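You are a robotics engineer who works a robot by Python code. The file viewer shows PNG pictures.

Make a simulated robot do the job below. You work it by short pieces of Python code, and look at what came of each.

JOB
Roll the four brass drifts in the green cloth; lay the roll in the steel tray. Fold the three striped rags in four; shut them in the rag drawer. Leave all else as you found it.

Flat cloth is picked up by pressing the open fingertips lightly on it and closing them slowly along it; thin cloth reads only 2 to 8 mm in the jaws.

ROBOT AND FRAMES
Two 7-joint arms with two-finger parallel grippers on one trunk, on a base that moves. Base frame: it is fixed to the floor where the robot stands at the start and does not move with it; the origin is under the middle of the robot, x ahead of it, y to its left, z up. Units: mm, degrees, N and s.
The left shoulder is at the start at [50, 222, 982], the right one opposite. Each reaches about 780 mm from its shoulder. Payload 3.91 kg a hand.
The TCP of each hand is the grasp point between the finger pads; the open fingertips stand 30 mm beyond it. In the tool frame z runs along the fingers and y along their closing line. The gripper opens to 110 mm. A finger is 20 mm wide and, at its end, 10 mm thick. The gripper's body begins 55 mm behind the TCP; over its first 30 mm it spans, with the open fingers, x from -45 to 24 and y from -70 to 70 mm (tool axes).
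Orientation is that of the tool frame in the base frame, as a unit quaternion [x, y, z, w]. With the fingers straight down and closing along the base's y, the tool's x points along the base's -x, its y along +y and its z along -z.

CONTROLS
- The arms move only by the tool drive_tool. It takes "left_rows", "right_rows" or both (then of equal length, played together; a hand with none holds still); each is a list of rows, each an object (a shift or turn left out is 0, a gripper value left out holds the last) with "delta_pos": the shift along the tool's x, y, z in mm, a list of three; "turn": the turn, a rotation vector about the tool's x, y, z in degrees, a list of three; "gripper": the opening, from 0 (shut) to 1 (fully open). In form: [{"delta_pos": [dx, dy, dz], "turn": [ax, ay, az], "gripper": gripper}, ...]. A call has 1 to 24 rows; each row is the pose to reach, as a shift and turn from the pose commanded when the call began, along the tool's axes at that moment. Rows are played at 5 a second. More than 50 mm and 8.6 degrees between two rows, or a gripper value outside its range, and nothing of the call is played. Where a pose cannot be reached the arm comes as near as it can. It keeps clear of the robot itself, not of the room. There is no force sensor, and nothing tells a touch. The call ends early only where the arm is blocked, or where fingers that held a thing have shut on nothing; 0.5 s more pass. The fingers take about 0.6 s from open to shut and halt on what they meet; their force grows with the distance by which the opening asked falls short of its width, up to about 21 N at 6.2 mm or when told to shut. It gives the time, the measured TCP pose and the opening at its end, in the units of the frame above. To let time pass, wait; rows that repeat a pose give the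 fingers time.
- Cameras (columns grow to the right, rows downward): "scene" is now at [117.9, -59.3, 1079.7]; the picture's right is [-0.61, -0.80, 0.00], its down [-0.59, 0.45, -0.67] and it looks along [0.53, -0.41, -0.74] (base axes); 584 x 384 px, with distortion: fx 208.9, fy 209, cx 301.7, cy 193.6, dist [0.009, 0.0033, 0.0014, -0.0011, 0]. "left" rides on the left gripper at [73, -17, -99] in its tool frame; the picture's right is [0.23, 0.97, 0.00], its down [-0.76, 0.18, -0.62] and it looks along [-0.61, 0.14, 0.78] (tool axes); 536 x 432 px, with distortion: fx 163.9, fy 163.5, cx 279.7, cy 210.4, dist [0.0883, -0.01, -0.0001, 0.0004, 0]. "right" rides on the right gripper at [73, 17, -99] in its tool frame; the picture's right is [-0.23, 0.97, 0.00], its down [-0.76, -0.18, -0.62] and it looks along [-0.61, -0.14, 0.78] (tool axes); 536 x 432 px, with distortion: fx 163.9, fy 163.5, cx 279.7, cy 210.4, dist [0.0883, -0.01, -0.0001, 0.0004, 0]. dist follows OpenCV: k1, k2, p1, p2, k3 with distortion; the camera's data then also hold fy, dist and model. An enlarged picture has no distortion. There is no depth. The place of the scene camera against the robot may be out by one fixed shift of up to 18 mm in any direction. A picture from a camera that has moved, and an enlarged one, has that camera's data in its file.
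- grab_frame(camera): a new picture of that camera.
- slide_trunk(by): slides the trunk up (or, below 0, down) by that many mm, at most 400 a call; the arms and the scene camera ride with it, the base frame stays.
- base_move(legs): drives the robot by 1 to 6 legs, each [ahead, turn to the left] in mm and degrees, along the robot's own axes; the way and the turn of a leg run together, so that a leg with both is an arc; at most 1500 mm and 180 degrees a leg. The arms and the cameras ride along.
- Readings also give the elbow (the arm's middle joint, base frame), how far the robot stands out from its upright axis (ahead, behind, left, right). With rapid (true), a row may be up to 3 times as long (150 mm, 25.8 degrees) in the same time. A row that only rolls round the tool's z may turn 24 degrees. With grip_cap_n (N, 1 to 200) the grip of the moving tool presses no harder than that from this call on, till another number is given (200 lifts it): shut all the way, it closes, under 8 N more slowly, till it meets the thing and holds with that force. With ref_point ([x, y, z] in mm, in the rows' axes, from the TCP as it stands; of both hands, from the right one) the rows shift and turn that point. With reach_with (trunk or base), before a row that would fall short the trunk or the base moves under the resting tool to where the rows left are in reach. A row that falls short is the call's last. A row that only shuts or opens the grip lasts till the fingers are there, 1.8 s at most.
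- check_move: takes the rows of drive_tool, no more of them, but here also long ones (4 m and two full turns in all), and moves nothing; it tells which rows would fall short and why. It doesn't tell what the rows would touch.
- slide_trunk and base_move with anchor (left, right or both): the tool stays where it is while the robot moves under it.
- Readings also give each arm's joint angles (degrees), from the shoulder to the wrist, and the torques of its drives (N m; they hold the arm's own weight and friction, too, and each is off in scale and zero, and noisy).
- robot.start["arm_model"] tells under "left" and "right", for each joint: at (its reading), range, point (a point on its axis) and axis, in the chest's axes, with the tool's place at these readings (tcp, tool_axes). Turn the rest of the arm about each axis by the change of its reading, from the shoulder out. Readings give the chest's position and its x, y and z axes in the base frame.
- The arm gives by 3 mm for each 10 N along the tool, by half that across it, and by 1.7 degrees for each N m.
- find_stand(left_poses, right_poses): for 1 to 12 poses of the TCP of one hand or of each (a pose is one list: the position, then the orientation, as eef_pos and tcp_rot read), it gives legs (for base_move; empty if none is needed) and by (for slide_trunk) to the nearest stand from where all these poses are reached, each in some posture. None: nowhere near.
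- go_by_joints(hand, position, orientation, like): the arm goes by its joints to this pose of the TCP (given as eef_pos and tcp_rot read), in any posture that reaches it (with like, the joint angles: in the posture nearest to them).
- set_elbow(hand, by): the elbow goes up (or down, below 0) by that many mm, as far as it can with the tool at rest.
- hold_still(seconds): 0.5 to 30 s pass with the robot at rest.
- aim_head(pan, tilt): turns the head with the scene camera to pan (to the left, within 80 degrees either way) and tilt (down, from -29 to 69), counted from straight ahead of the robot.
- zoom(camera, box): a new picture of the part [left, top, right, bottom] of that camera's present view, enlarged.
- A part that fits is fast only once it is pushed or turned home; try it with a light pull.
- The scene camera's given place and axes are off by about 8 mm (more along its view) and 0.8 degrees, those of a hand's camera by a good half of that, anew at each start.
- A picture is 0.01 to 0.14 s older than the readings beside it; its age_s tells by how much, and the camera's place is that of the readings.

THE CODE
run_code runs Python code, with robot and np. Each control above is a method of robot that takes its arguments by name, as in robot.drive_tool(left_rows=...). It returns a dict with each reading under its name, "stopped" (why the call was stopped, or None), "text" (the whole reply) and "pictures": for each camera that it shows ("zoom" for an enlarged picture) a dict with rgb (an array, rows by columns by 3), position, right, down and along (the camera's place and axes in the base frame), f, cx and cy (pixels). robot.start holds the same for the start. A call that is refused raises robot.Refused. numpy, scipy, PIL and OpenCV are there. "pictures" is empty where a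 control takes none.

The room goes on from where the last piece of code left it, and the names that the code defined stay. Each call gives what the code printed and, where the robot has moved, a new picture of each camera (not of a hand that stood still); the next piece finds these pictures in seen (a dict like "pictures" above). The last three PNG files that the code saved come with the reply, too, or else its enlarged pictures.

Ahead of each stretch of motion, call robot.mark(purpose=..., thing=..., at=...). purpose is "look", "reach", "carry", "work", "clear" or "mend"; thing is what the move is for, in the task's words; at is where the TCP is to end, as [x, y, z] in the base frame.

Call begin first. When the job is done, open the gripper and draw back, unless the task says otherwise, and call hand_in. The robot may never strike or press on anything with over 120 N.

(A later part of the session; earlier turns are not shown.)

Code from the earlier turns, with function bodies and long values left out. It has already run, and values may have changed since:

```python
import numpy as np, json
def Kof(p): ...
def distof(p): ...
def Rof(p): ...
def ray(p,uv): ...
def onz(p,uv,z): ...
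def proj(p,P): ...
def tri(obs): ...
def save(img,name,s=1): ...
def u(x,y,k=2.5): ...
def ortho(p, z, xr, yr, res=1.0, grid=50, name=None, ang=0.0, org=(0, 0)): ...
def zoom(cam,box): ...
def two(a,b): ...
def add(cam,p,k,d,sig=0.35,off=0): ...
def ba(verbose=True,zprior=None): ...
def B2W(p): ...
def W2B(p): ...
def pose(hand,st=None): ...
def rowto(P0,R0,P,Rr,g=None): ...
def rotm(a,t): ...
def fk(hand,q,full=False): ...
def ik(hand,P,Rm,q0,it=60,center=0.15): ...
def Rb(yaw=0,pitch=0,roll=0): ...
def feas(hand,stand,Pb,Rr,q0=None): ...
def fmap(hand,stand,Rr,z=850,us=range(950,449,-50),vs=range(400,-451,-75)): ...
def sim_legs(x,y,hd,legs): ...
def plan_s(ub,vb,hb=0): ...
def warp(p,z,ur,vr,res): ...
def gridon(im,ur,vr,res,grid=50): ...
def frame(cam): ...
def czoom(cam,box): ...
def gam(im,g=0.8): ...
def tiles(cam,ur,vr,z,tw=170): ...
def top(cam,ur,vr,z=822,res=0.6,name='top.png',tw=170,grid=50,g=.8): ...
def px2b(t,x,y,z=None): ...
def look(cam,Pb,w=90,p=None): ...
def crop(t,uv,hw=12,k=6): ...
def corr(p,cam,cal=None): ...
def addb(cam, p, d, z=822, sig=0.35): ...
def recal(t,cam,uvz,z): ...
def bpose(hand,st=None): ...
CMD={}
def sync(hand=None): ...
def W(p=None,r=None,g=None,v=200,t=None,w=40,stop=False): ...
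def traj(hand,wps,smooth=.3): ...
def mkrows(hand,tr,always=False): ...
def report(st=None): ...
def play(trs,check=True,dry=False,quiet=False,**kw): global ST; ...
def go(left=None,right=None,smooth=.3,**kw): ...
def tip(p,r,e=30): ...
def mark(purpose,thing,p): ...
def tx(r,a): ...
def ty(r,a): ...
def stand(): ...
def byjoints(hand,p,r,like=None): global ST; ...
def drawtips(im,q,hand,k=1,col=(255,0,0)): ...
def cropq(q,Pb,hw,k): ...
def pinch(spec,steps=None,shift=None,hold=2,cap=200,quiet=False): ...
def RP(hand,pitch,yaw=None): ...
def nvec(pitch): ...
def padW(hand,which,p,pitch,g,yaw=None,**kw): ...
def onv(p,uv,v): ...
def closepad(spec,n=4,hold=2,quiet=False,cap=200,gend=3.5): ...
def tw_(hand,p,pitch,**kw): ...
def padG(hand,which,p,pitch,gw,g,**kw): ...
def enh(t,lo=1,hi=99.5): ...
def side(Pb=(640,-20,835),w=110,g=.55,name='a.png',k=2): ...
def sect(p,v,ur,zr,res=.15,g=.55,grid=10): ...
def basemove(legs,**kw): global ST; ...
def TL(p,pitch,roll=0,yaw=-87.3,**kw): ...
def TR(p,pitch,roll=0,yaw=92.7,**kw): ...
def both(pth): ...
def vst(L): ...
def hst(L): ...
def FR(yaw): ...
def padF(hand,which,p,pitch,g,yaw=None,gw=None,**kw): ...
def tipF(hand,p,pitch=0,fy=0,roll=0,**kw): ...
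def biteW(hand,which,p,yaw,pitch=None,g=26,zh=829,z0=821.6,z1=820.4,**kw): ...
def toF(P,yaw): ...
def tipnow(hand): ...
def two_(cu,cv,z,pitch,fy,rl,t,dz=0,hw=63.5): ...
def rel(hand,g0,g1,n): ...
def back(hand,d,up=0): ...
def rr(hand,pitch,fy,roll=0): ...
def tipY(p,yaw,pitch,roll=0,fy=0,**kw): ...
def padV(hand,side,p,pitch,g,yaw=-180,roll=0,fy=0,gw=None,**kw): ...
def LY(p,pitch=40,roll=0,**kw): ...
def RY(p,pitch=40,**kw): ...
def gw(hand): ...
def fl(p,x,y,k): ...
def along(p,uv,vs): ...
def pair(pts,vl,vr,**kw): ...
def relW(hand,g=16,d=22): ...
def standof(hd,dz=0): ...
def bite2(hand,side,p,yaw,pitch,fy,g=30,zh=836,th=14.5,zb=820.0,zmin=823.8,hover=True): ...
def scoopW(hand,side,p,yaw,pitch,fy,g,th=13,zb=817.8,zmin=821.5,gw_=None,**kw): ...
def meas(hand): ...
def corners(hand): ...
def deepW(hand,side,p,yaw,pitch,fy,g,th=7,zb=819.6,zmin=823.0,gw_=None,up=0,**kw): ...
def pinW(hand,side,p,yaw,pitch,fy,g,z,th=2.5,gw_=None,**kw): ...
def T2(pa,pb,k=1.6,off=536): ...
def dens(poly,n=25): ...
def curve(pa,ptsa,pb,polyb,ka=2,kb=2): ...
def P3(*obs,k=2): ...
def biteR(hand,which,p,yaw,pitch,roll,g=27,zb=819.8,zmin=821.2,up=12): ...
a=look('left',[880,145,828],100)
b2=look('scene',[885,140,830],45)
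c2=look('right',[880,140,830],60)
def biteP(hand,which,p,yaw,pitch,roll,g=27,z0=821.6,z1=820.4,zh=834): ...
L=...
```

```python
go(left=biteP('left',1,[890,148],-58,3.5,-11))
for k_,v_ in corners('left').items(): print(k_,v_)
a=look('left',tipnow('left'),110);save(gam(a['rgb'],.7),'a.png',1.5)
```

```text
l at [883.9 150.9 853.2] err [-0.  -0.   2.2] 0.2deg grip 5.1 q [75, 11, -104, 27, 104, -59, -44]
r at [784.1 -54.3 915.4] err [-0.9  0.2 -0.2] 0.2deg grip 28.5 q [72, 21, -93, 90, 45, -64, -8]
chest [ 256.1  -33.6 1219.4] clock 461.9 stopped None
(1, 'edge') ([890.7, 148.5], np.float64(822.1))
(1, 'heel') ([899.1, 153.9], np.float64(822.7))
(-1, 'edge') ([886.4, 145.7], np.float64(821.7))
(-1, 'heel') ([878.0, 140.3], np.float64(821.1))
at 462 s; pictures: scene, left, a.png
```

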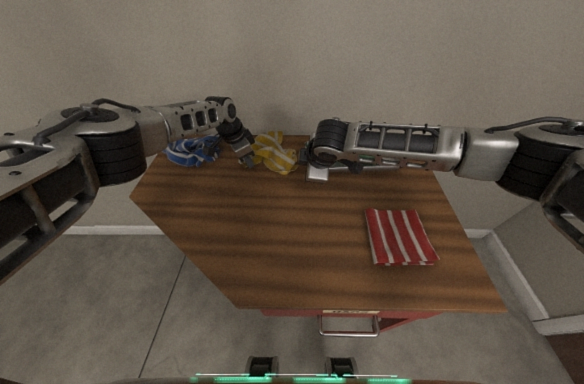

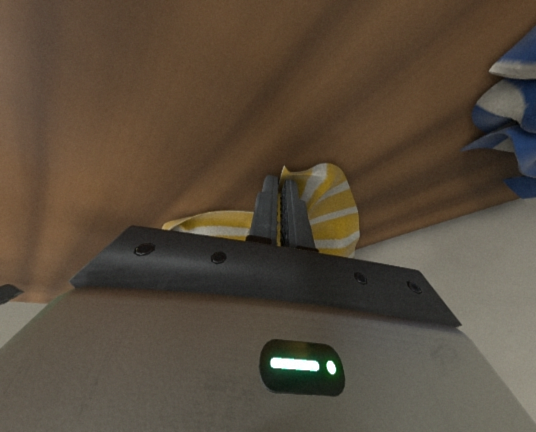

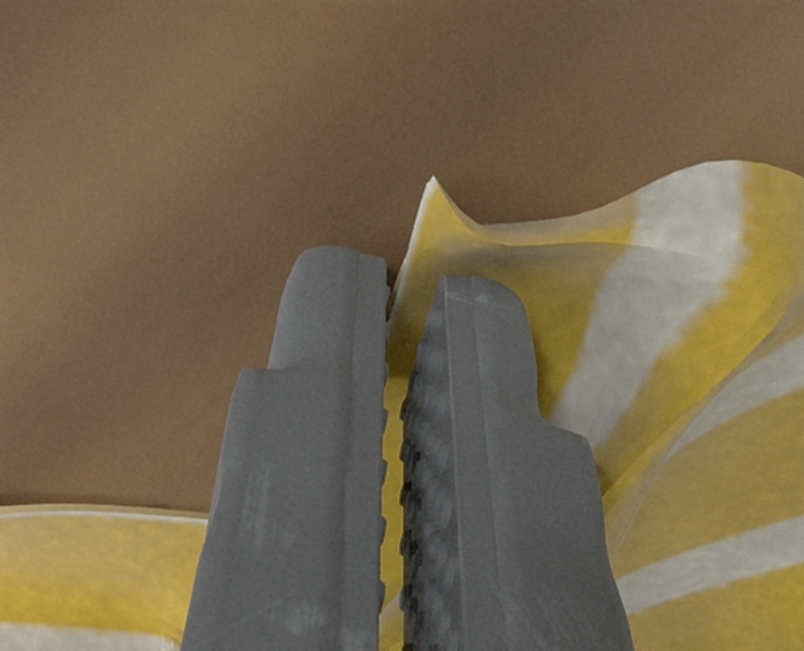

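```python
mark('carry','yellow rag',[800,190,915])
go(left=[tipY([880,152,850],-90,4,-11,fy=32,t=.6),tipY([810,185,885],-90,5,-12,fy=20,t=.9)])
a=look('left',tipnow('left'),130);save(gam(a['rgb'],.7),'a.png',1.5)
```

```text
l at [804.5 190.  914.8] err [-0.9  0.1  0.6] 0.3deg grip 1.6 q [88, 39, -110, 76, 96, -56, -34]
r at [784.6 -54.3 915.1] err [-0.4  0.3 -0.5] 0.2deg grip 28.5 q [72, 22, -93, 90, 45, -64, -8]
chest [ 256.8  -33.4 1219.4] clock 464.1 stopped None
at 464 s; pictures: scene, left, a.png
```

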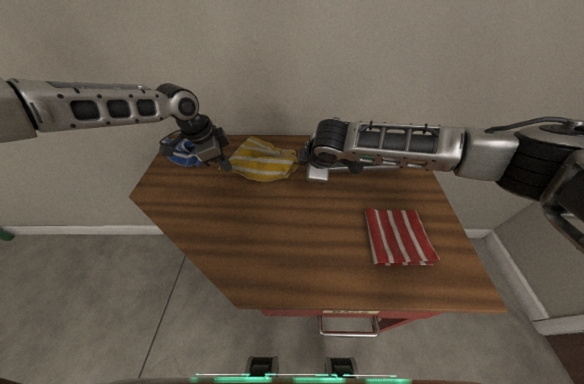

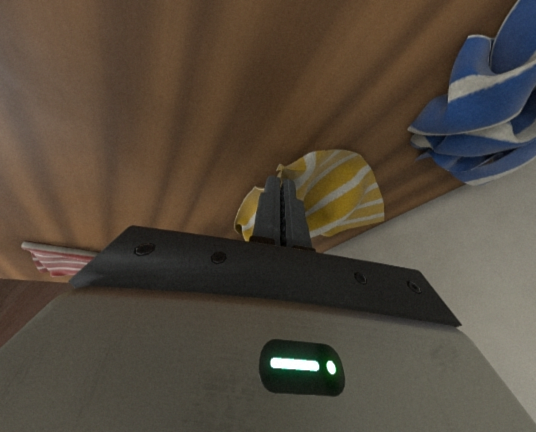

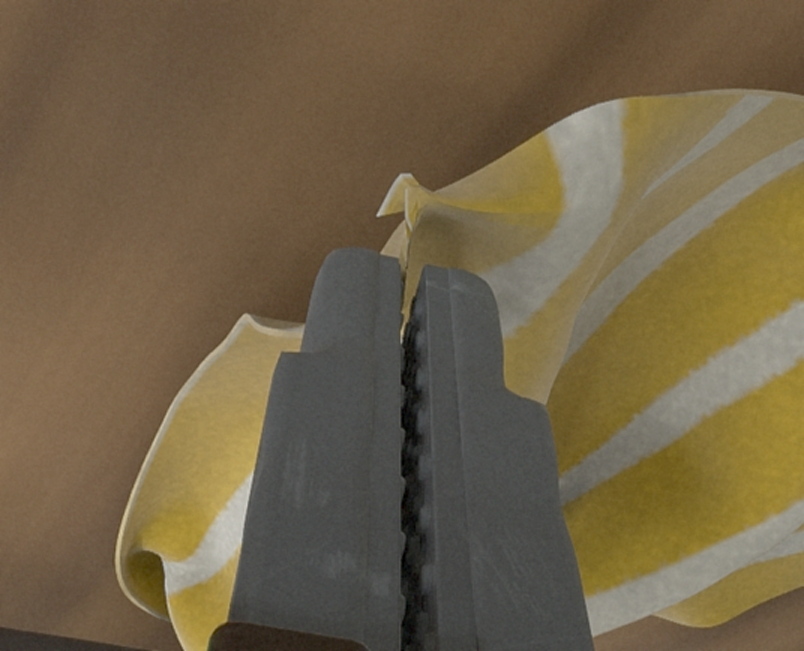

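```python
mark('carry','yellow rag',[645,232,925])
go(left=[tipY([730,212,900],-90,5,-15,fy=25,t=.7),tipY([650,225,900],-90,5,-18,fy=35,t=.8)])
t2=top('scene',(620,1020),(-60,320),z=822,res=0.4,name='t2.png',grid=20)
c=look('right',[850,50,830],170);save(gam(c['rgb'],.6),'c.png',1.5)
```

```text
l at [642.1 231.4 928.9] err [-0.4  0.4  0.5] 0.3deg grip 1.6 q [90, 72, -114, 121, 72, -52, -1]
r at [784.7 -54.1 915.2] err [-0.3  0.4 -0.4] 0.2deg grip 28.5 q [71, 21, -93, 90, 44, -64, -8]
chest [ 256.8  -33.2 1222.7] clock 466.4 stopped None
at 467 s; pictures: scene, left, t2.png, c.png
```

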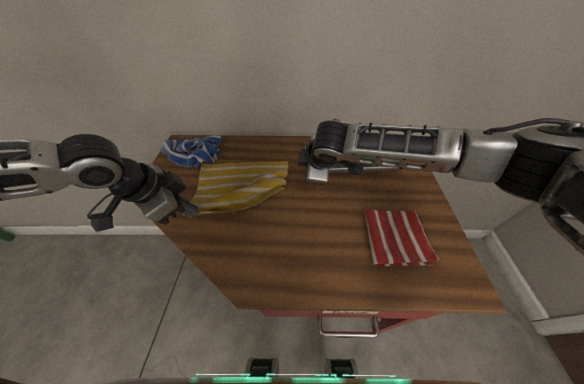

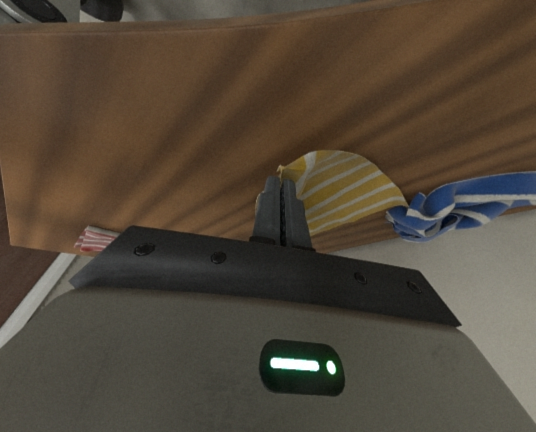

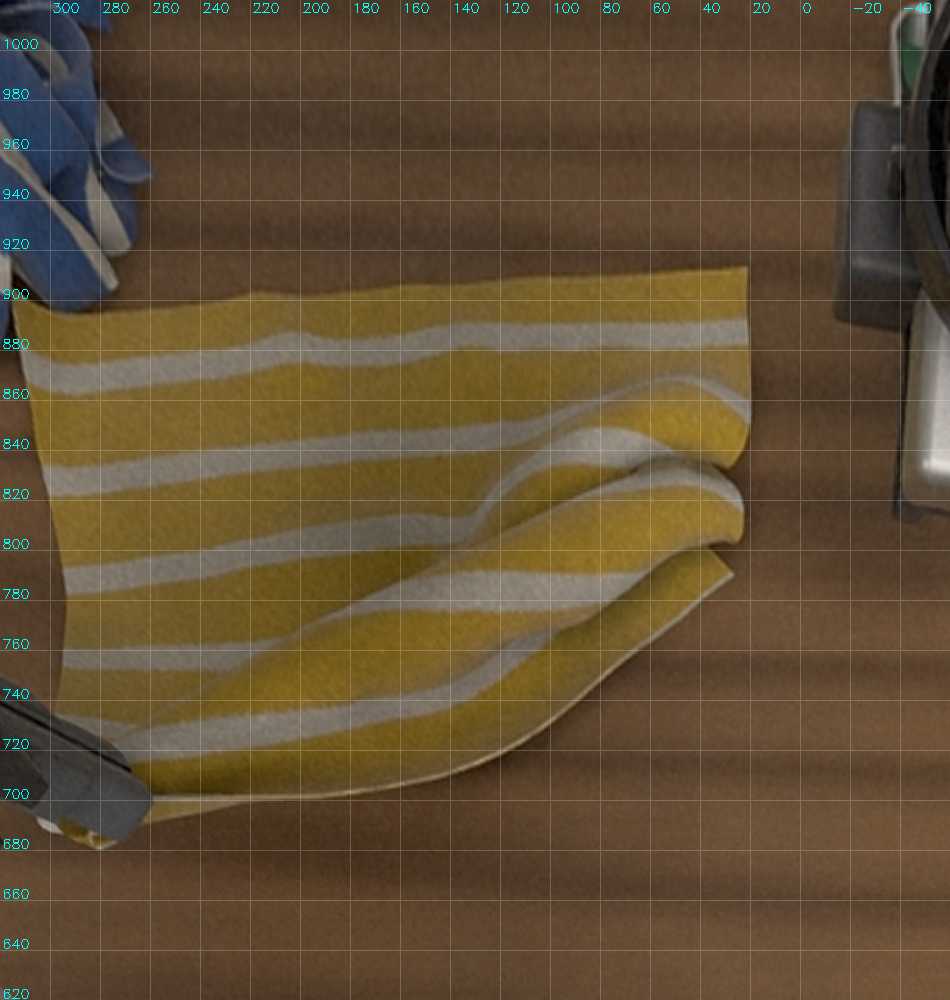

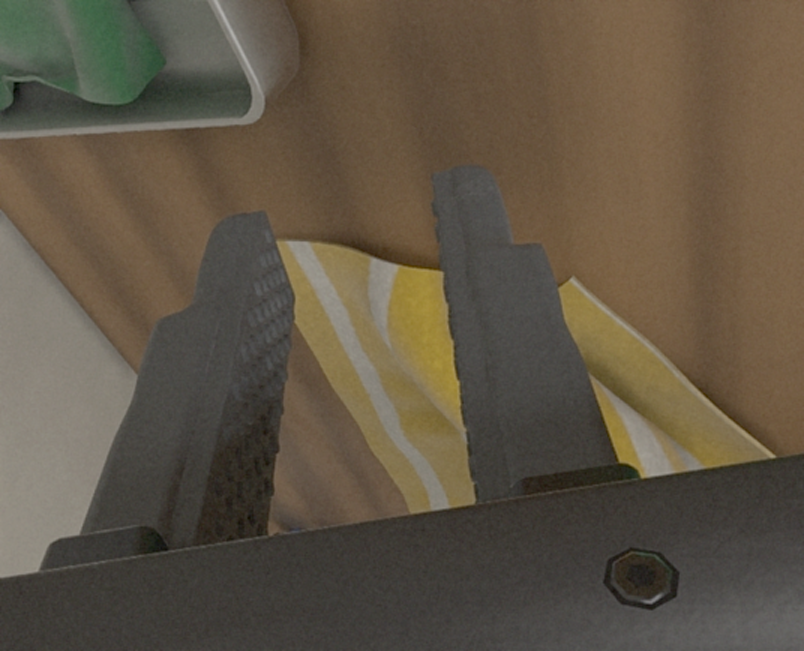

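```python
c=look('right',[780,45,825],70);b=look('scene',[785,50,825],45);a=look('left',[780,45,825],50)
print('corner',P3((c,proj(c,B2W([790,27,822]))[0]),(b,proj(b,B2W([790,27,822]))[0]),k=1))
print(proj(c,B2W([790,27,822])),proj(b,B2W([790,27,822])),W2B(c['position']))
save(hst([gam(c['rgb'],.6),gam(b['rgb'],.7)]),'a.png',1.5)
```

```text
corner (array([790.,  27., 822.]), [0.0, 0.0])
[[214.8 131.3]] [[387.5 181.8]] [ 721.4 -135.7  975.9]
at 467 s; pictures: a.png
```

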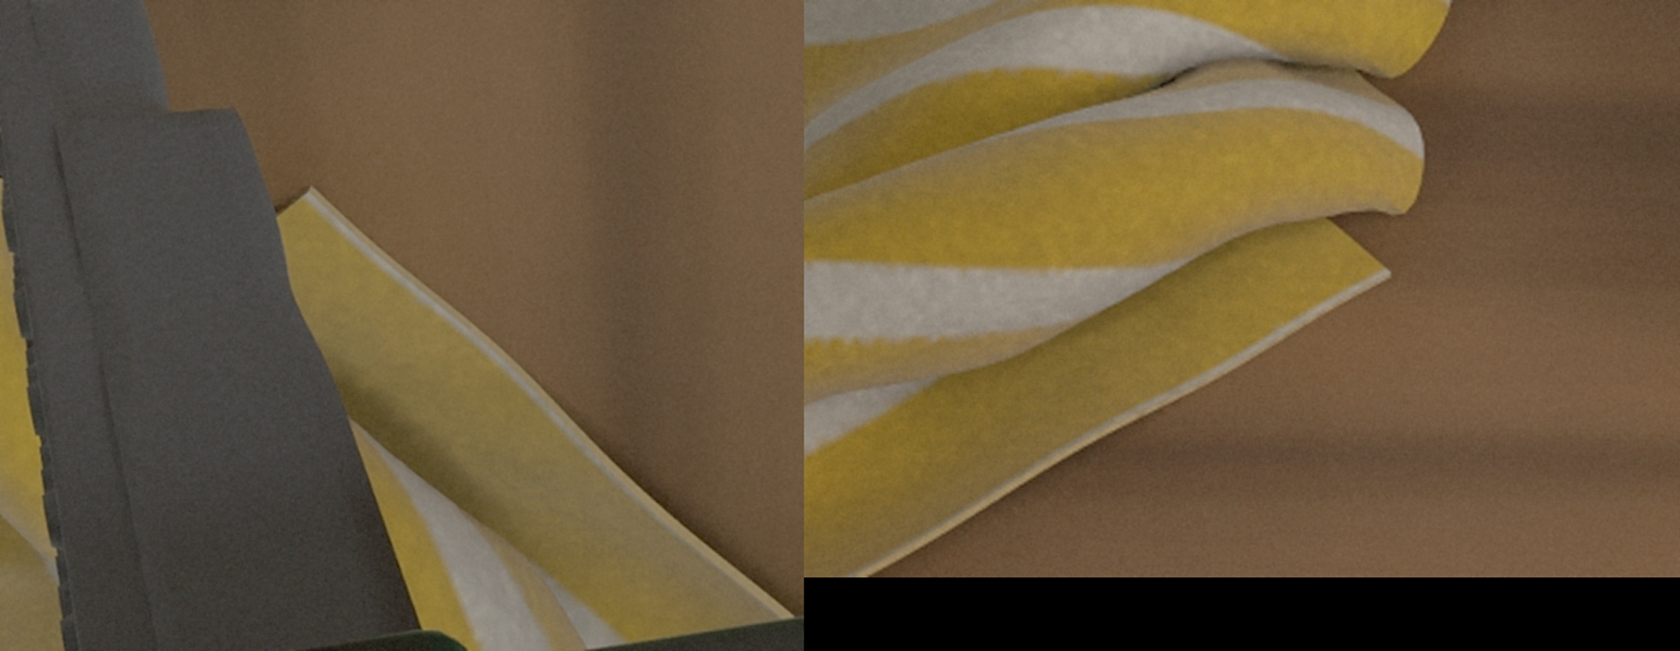

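```python
print('corner',P3((c,(207,125)),(b,(390.7,181.5)),k=1))
curve(c,[(400/1.5,272/1.5),(500/1.5,355/1.5),(600/1.5,455/1.5)],b,[(390.7,181.5),(1300/1.5-536,322/1.5),(1200/1.5-536,380/1.5),(1100/1.5-536,438/1.5),(1000/1.5-536,497/1.5),(870/1.5-536,575/1.5)],1,1)
for dz in (0,-60,-90,-120):
    w_=padF('right',1,[797,50,821.6],4,27,yaw=127)
    print(dz,feas('right',standof(0,dz),w_['p'],w_['r'],[71,21,-93,90,44,-64,-8]))
```

```text
corner (array([791.5,  26.5, 820.8]), [0.3, 0.3])
(266.6666666666667, 181.33333333333334) [([780.2, 33.9, 826.3], 0.0, [355.0, 201.0])]
(333.3333333333333, 236.66666666666666) [([770.0, 49.0, 824.3], 0.0, [288.0, 239.0])]
(400.0, 303.3333333333333) [([757.3, 57.9, 830.3], 0.0, [243.0, 266.0])]
0 (array([ 68.6, -15.8, -88.6,  28.7,  72.8, -71.6, -80.5]), np.float64(0.043076273338571475), 7.1731268008347016)
-60 (array([ 75.4, -10.4, -89.4,  41.6,  76.9, -77.6, -74. ]), np.float64(0.01765064318079646), 12.62691938014257)
-90 (array([ 78.9,  -9. , -89.4,  45.2,  79.3, -80.2, -72.2]), np.float64(0.015087360300147797), 14.036011082115179)
-120 (array([ 82.4,  -8.1, -89.2,  47.6,  81.9, -82.5, -71.1]), np.float64(0.01401749090366722), 14.94811103101411)
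at 467 s; pictures: none, as the robot has not moved
```

```python
Q=[padF('right',1,[772,15,860],10,28,yaw=118,roll=3,t=.9),padF('right',1,[778,34,832],5,28,yaw=131,t=.6),padF('right',1,[796,49.5,827],4,28,yaw=131,t=.6)]
c=go(right=Q,dry=True)
mark('reach','second corner of the yellow rag',[792,46,851])
go(right=Q)
c=look('right',tipnow('right'),130);save(gam(c['rgb'],.6),'c.png',1.5)
t2=top('right',(750,840),(0,90),z=822,res=0.2,name='t2.png',grid=10,g=.6)
```

```text
13 rows: every row is in reach
l at [642.4 230.9 929. ] err [-0.2 -0.2  0.6] 0.1deg grip 1.6 q [90, 72, -114, 122, 72, -51, 0]
r at [783.7  38.7 855.6] err [-0.2 -0.3 -0.4] 0.4deg grip 28.5 q [70, -14, -93, 31, 78, -71, -83]
chest [ 256.8  -33.3 1222.7] clock 469.7 stopped None
at 470 s; pictures: scene, right, c.png, t2.png
```

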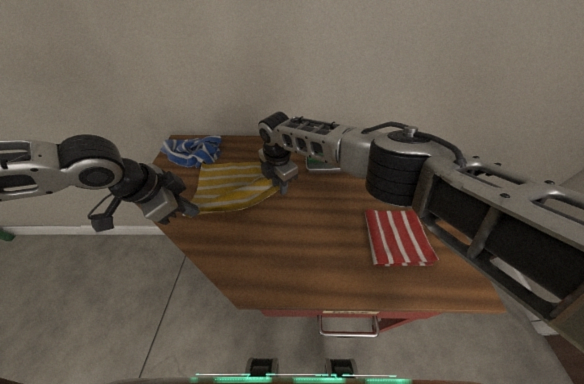

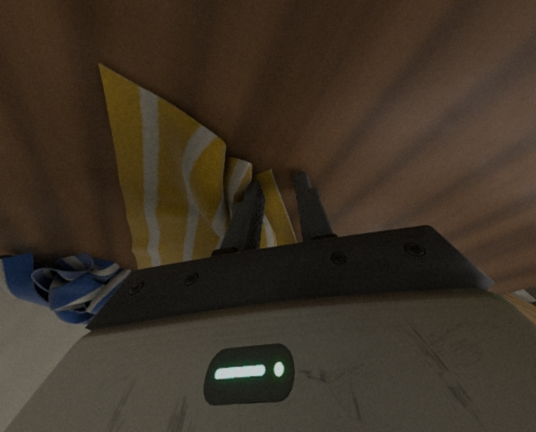

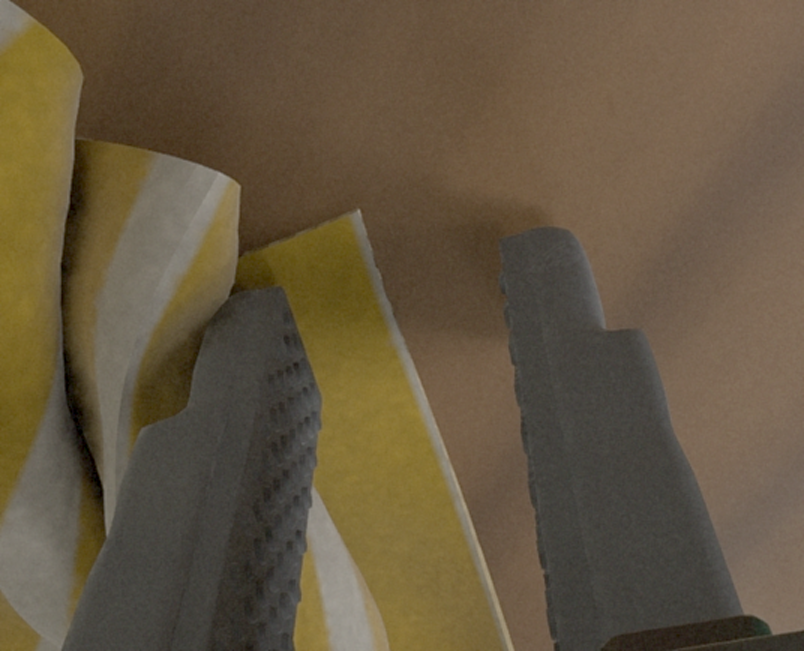

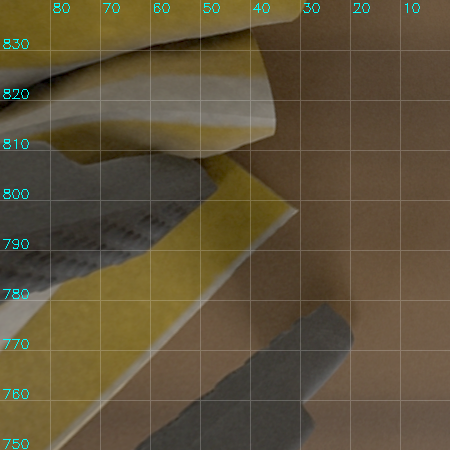

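```python
go(right=[padF('right',1,[804,57,826],4,27,yaw=134,t=.5)])
t2=top('right',(750,840),(0,90),z=822,res=0.2,name='t2.png',grid=10,g=.6)
```

```text
l at [642.2 230.8 929.1] err [-0.4 -0.2  0.7] 0.2deg grip 1.6 q [94, 72, -118, 122, 72, -51, 0]
r at [792.5  46.6 854.9] err [-0.4  0.4 -0.1] 0.3deg grip 28.5 q [70, -21, -94, 17, 82, -70, -93]
chest [ 256.7  -33.4 1219.2] clock 470.8 stopped None
at 471 s; pictures: scene, right, t2.png
```

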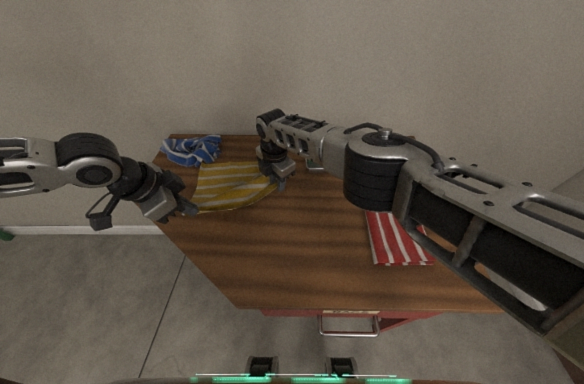

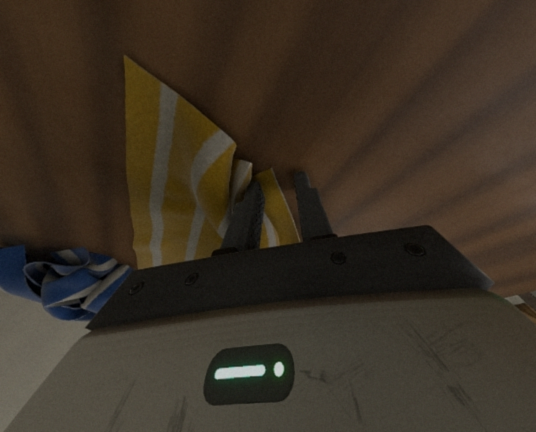

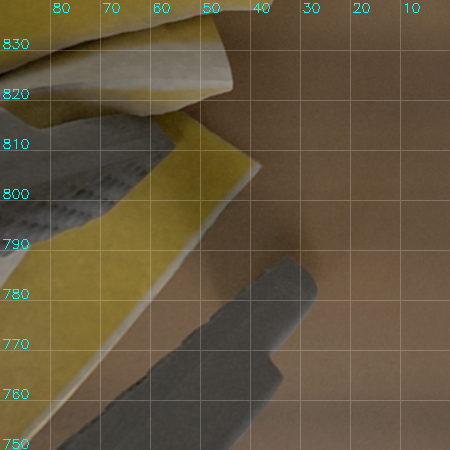

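```python
k=dict(yaw=138)
Q=[padF('right',1,[803.5,56.5,821.4],2,28,t=.4,stop=True,**k),padF('right',1,[779,29,821.4],2,28,t=.8,stop=True,**k),padF('right',1,[779,29,826],4,28,t=.25,**k),padF('right',1,[784,35,826.5],4,28,t=.3,**k)]
Q[0]=padF('right',1,[803.5,56.5,821.6],3,28,t=.4,stop=True,yaw=134)
c=go(right=Q,dry=True)
mark('work','second corner of the yellow rag',[770,20,851])
go(right=Q)
t2=top('right',(730,830),(-20,80),z=822,res=0.2,name='t2.png',grid=10,g=.6)
```

```text
13 rows: every row is in reach
l at [642.4 231.  929. ] err [-0.2 -0.1  0.6] 0.2deg grip 1.6 q [94, 72, -118, 122, 72, -51, 0]
r at [772.7  23.2 854.8] err [-0.5  0.1 -0.7] 0.2deg grip 28.5 q [70, -7, -92, 44, 75, -72, -85]
chest [ 256.8  -33.2 1219.6] clock 473.6 stopped None
at 474 s; pictures: scene, right, t2.png
```

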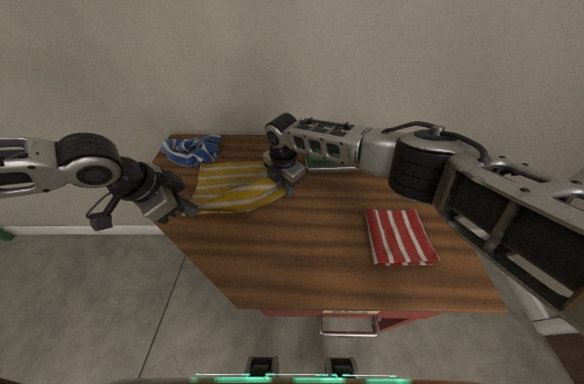

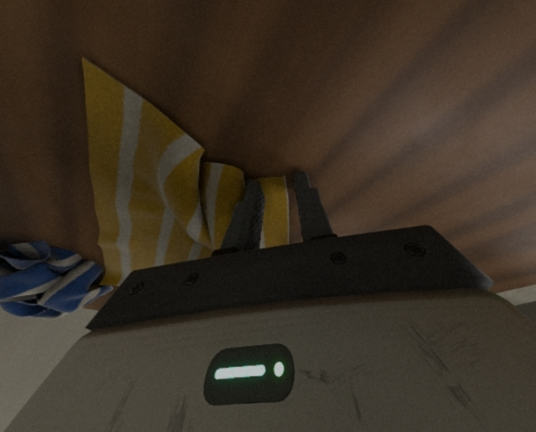

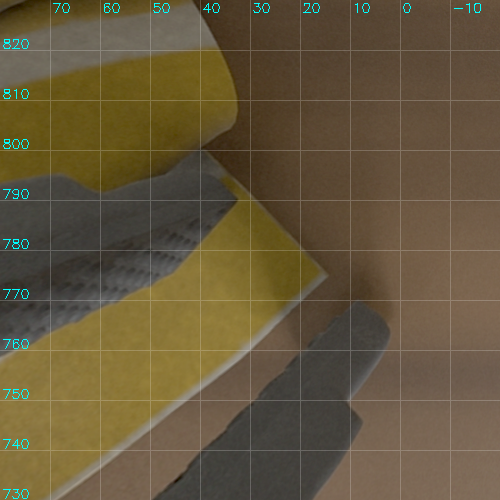

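```python
mark('reach','second corner of the yellow rag',[778,35,851])
go(right=biteW('right',1,[781,37],134,g=27)[1:])
c=look('right',tipnow('right'),110);save(gam(c['rgb'],.6),'c.png',1.2)
```

```text
l at [642.1 230.9 929.1] err [-0.5 -0.2  0.7] 0.1deg grip 1.6 q [94, 72, -118, 122, 72, -51, 0]
r at [778.   34.7 851.5] err [-0.2  0.4  1.3] 0.3deg grip 2.0 q [69, -12, -91, 36, 75, -72, -84]
chest [ 256.4  -33.3 1219.6] clock 475.5 stopped None
at 476 s; pictures: scene, right, c.png
```

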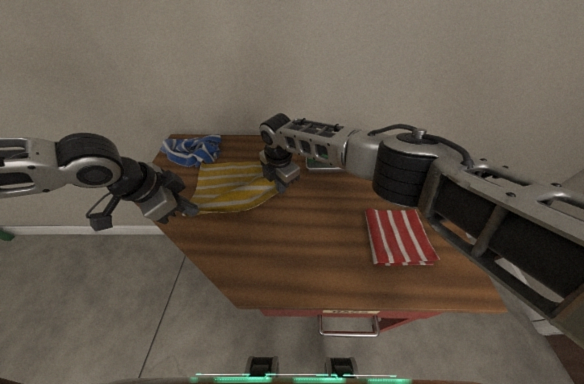

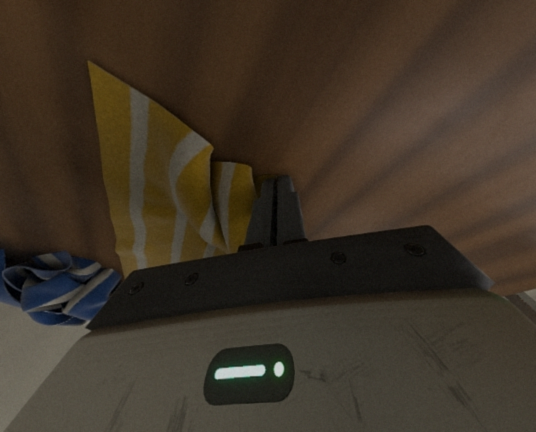

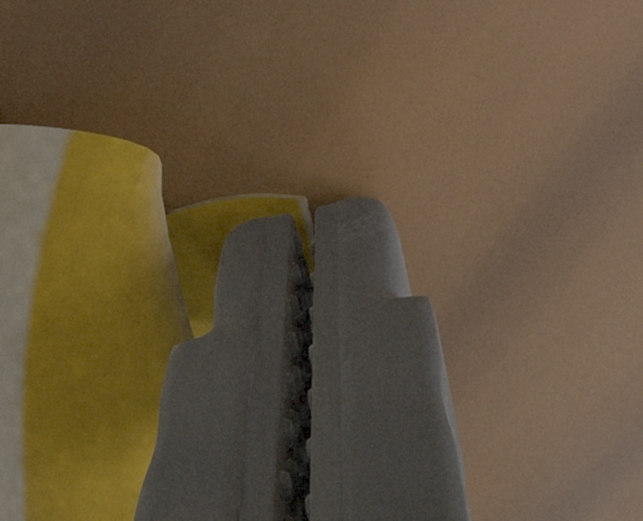

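```python
L=[tipY([655,218,930],-90,6,-15,fy=30,t=.7),tipY([690,170,1040],-90,10,-12,fy=15,t=.9),tipY([725,105,1110],-90,14,-10,fy=3,t=.8),tipY([730,80,1118],-90,15,-10,t=.5)]
Q=[tipY([758,10,885],90,6,0,fy=36,t=.7),tipY([745,-62,1030],90,10,2,fy=15,t=.9),tipY([733,-136,1108],90,14,3,fy=3,t=.8),tipY([730,-163,1116],90,15,3,t=.5)]
go(left=L,right=Q,dry=True)
def spacing(L,Q):
    tl,tr=traj('left',L),traj('right',Q)
    return [int(np.linalg.norm((a_[0]+a_[1].apply([0,0,30]))-(b_[0]+b_[1].apply([0,0,30])))) for a_,b_ in zip(tl,tr)]
sp=spacing(L,Q);print(sp)
if max(sp)<=246:
    mark('carry','yellow rag',[722,-42,1146])
    go(left=L,right=Q)
    p=frame('scene');save(gam(p['rgb'],.8),'s.png',2)
```

```text
16 rows: every row is in reach
[241, 239, 237, 236, 235, 235, 235, 237, 238, 238, 238, 239, 241, 242, 242, 243]
clock: 476.8
left_eef_pos: [683.5, 35.3, 952.0]
left_tcp_rot: [0.597, 0.788, -0.044, 0.14]
left_gripper_width: 1.6
left_joint angles: [96.6, 70.4, -115.8, 122.4, 76.2, -56.0, -3.3]
left_joint torques: [7.78, -0.77, 5.38, 0.65, 0.05, 0.3, -0.03]
left_elbow: [534.0, 328.0, 1224.0]
right_eef_pos: [734.7, -198.4, 899.4]
right_tcp_rot: [0.827, -0.561, 0.026, -0.037]
right_gripper_width: 0.0
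right_joint angles: [73.2, 0.5, -89.6, 60.4, 73.0, -77.3, -66.3]
right_joint torques: [13.62, -1.42, 5.05, 2.16, 0.03, -0.03, -0.1]
right_elbow: [504.0, -392.0, 1134.0]
left joints allow a turn about the tool's z of: [170.0, -170.0]
right joints allow a turn about the tool's z of: [260.0, -100.0]
trunk travel left (down, up): [-462.0, 21.0]
robot x, y, heading: [235.6, -106.9, -15.9]
stands out: [560.0, 290.0, 560.0, 290.0]
chest position: [237.4, -103.5, 1219.5]
chest axes: [[0.9617, -0.2739, -0.0001], [0.2739, 0.9617, -0.0001], [0.0001, 0.0, 1.0]]
head pan, tilt: [0.1, 52.0]
stopped in row 4 (right hand): the held thing left the tool; the commanded pose is now the measured one
l at [646.5 224.6 952. ] err [ -75.7  139.6 -194.5] 30.9deg grip 1.6 q [97, 70, -116, 122, 76, -56, -3]
r at [760.9  14.5 899.4] err [  38.6  179.  -245.5] 39.5deg grip 0.0 q [73, 0, -90, 60, 73, -77, -66]
chest [ 256.8  -33.2 1219.5] clock 476.8 stopped stopped in row 4 (right hand): the held thing left the tool; the commanded pose is now the measured one
Traceback (most recent call last):
  File "code199", line 10, in <module>
    go(left=L,right=Q)
    ~~^^^^^^^^^^^^^^^^
  File "code18", line 80, in go
    return play(trs,**kw)
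  File "code18", line 73, in play
    print(ST['text']);report();raise RuntimeError('stopped')
                               ^^^^^^^^^^^^^^^^^^^^^^^^^^^^^
RuntimeError: stopped
at 477 s; pictures: scene, right, left
```

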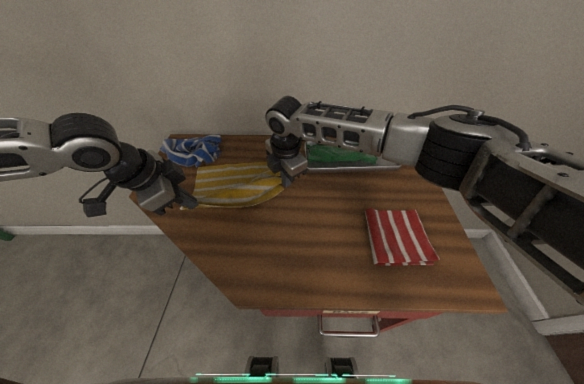

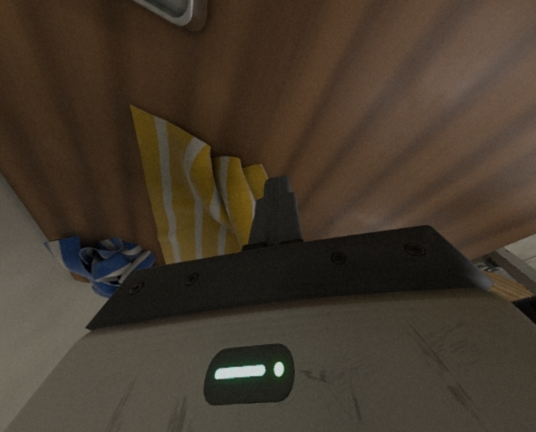

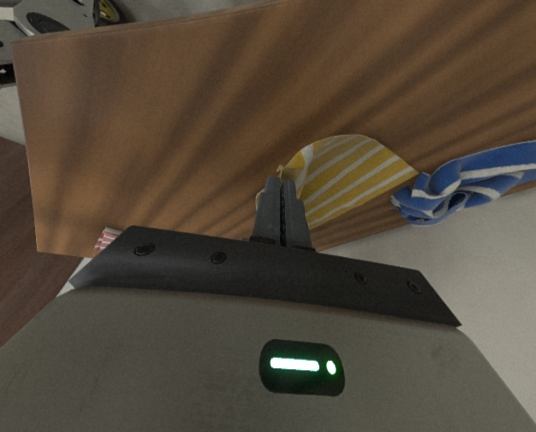

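```python
sync();CMD['left'][2]=0;CMD['right'][2]=0
print(tipnow('left'),tipnow('right'))
t2=top('scene',(620,940),(-40,340),z=822,res=0.4,name='t2.png',grid=20)
c=look('right',[770,45,825],130);a=look('left',tipnow('left'),130)
save(hst([gam(c['rgb'],.6),gam(a['rgb'],.7)]),'c.png',1.4)
b=look('scene',[690,160,870],120);save(gam(b['rgb'],.7),'b.png',2)
```

```text
[653.3 219.2 923.3] [763.   16.1 869.5]
at 477 s; pictures: t2.png, c.png, b.png
```

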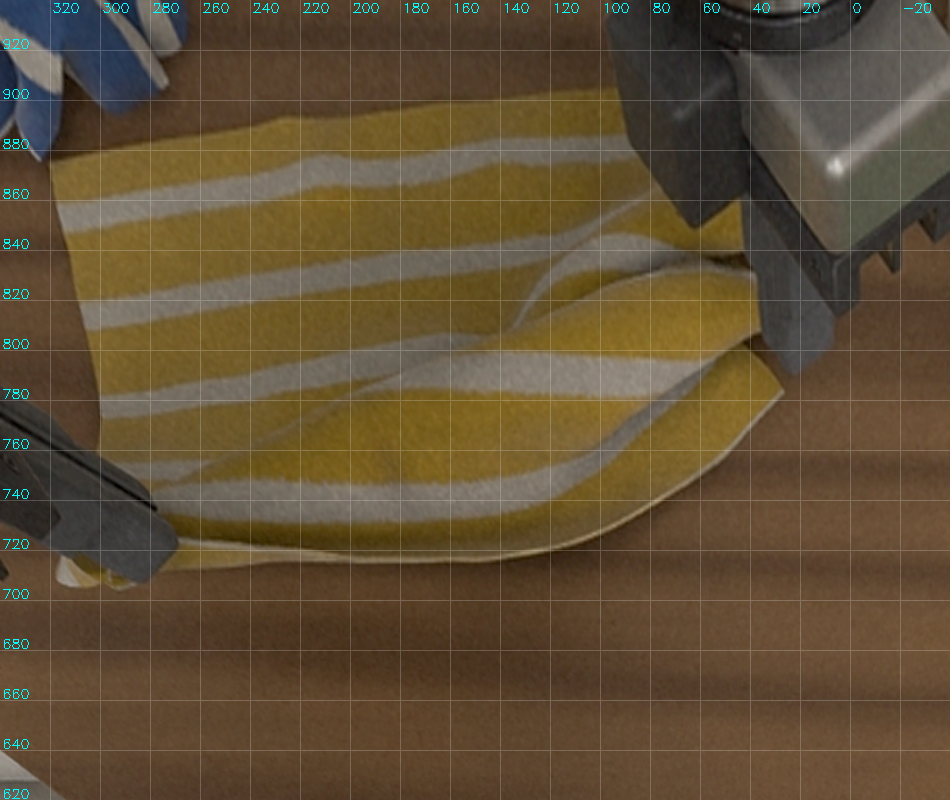

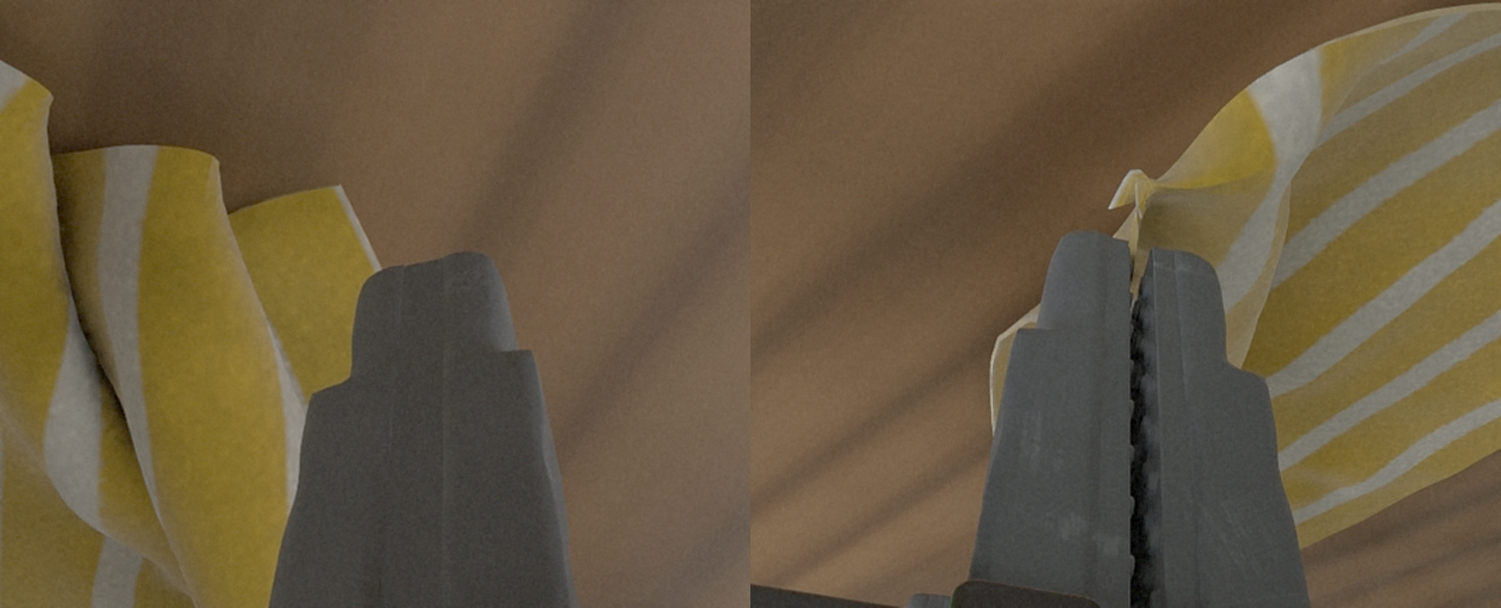

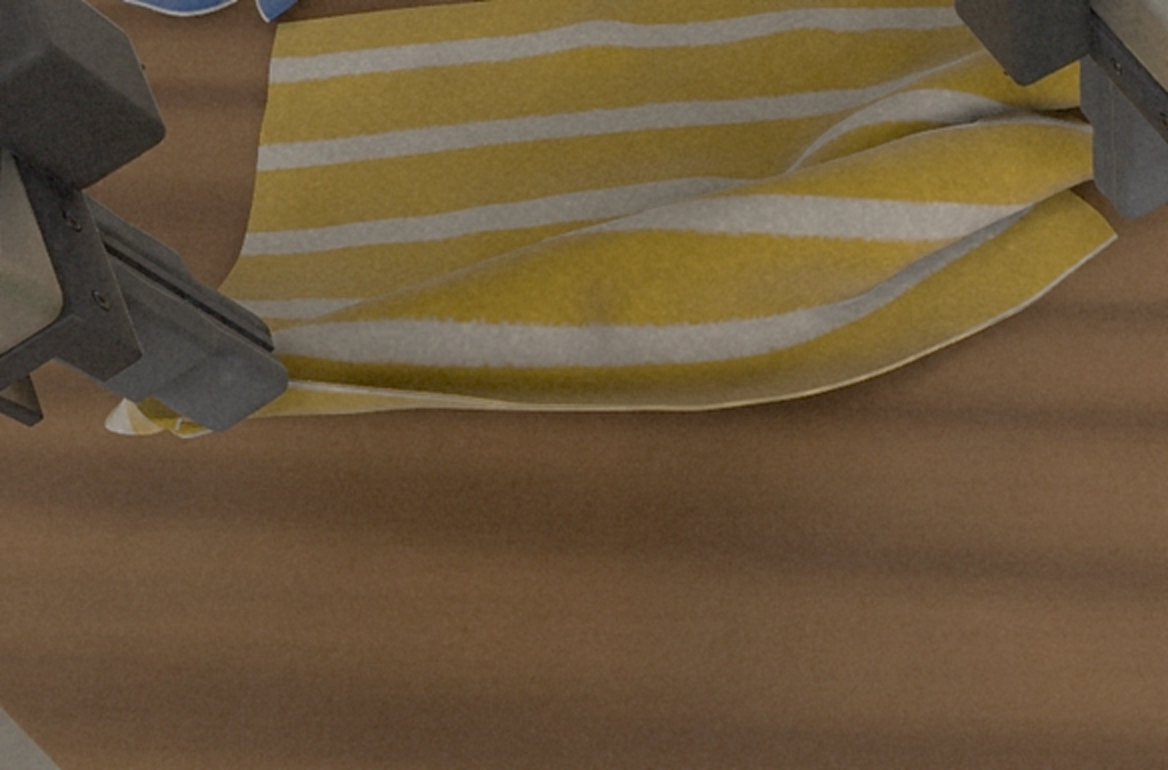

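```python
mark('mend','second corner of the yellow rag',[775,55,853])
go(right=[padF('right',1,[768,45,852],4,29,yaw=130,t=.7)])
c=look('right',[760,55,825],110);b=look('scene',[755,65,828],50)
save(hst([gam(c['rgb'],.6),gam(b['rgb'],.7)]),'c.png',1.5)
```

```text
l at [646.4 224.5 952. ] err [-0.1 -0.1  0. ] 0.0deg grip 1.6 q [96, 70, -116, 122, 76, -56, -3]
r at [755.2  34.  881.2] err [-0.1 -0.3  0.3] 0.2deg grip 29.6 q [71, -4, -90, 54, 73, -76, -70]
chest [ 256.9  -33.3 1219.6] clock 478.4 stopped None
at 478 s; pictures: scene, right, c.png
```

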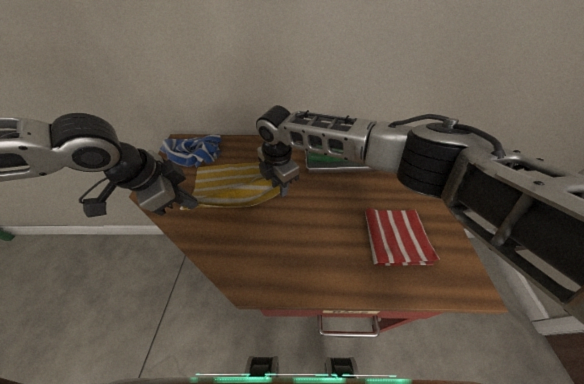

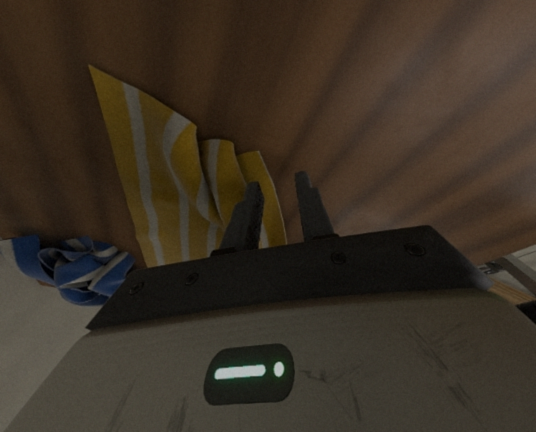

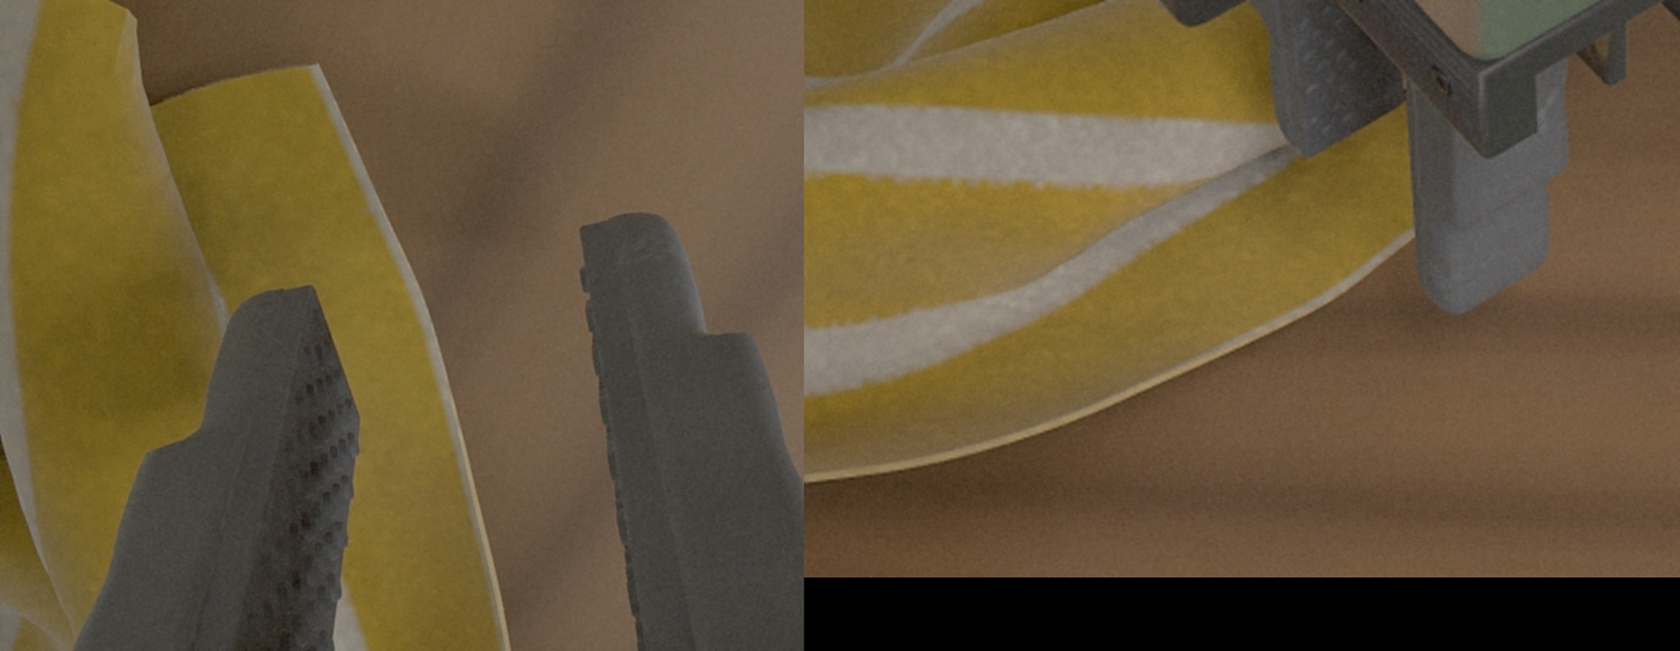

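```python
polyb=[(1500-804,160),(1412-804,235),(1330-804,297),(1260-804,337),(1170-804,380),(1080-804,418),(980-804,450),(880-804,472),(0,480)]
curve(c,[(318,66),(355,155),(385,220),(420,290),(445,380),(470,480),(495,580),(508,645)],b,polyb,1.5,1.5)
print(W2B(onz(c,[[318/1.5,66/1.5]],821)[0]),W2B(onz(c,[[150/1.5,105/1.5]],821)[0]),W2B(onz(c,[[215/1.5,290/1.5]],830)[0]))
```

```text
(318, 66) [([784.4, 28.3, 819.8], 0.0, [671.0, 181.0])]
(355, 155) [([775.2, 38.5, 816.8], 0.1, [612.0, 232.0])]
(385, 220) [([767.7, 45.3, 817.0], 0.1, [569.0, 265.0])]
(420, 290) [([758.7, 52.2, 818.7], 0.1, [523.0, 299.0])]
(445, 380) [([748.9, 63.9, 819.7], 0.1, [449.0, 340.0])]
(470, 480) [([737.7, 77.5, 822.5], 0.1, [359.0, 383.0])]
(495, 580) [([726.0, 91.0, 827.2], 0.0, [264.0, 422.0])]
(508, 645) [([718.9, 99.2, 831.7], 0.2, [204.0, 441.0])]
[784.3  27.8 821. ] [802.3  43.2 821. ] [785.4  59.7 830. ]
at 478 s; pictures: none, as the robot has not moved
```

```python
Q=[padF('right',1,[784,46,832],2,29,yaw=131,t=.45),padF('right',1,[784,46,821.2],1.5,29,yaw=131,t=.35,stop=True),padF('right',1,[718,22,821.2],1.5,29,yaw=116,t=1.3,stop=True),padF('right',1,[718,22,828],3,32,yaw=116,t=.3),padF('right',1,[726,28,836],3,40,yaw=116,t=.4)]
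c=go(right=Q,dry=True)
go(right=Q)
t2=top('right',(670,800),(-30,100),z=821,res=0.22,name='t2.png',grid=10,g=.6)
c=look('right',[730,30,825],140);save(gam(c['rgb'],.6),'c.png',1.3)
```

```text
19 rows: every row is in reach
l at [646.4 224.6 952. ] err [-0.1 -0.   0. ] 0.0deg grip 1.6 q [97, 70, -116, 122, 76, -56, -3]
r at [706.5  18.2 864.8] err [-0.2 -0.3 -0.1] 0.2deg grip 38.6 q [69, 2, -92, 71, 68, -78, -45]
chest [ 256.8  -33.2 1218.6] clock 482.4 stopped None
at 482 s; pictures: scene, right, t2.png, c.png
```

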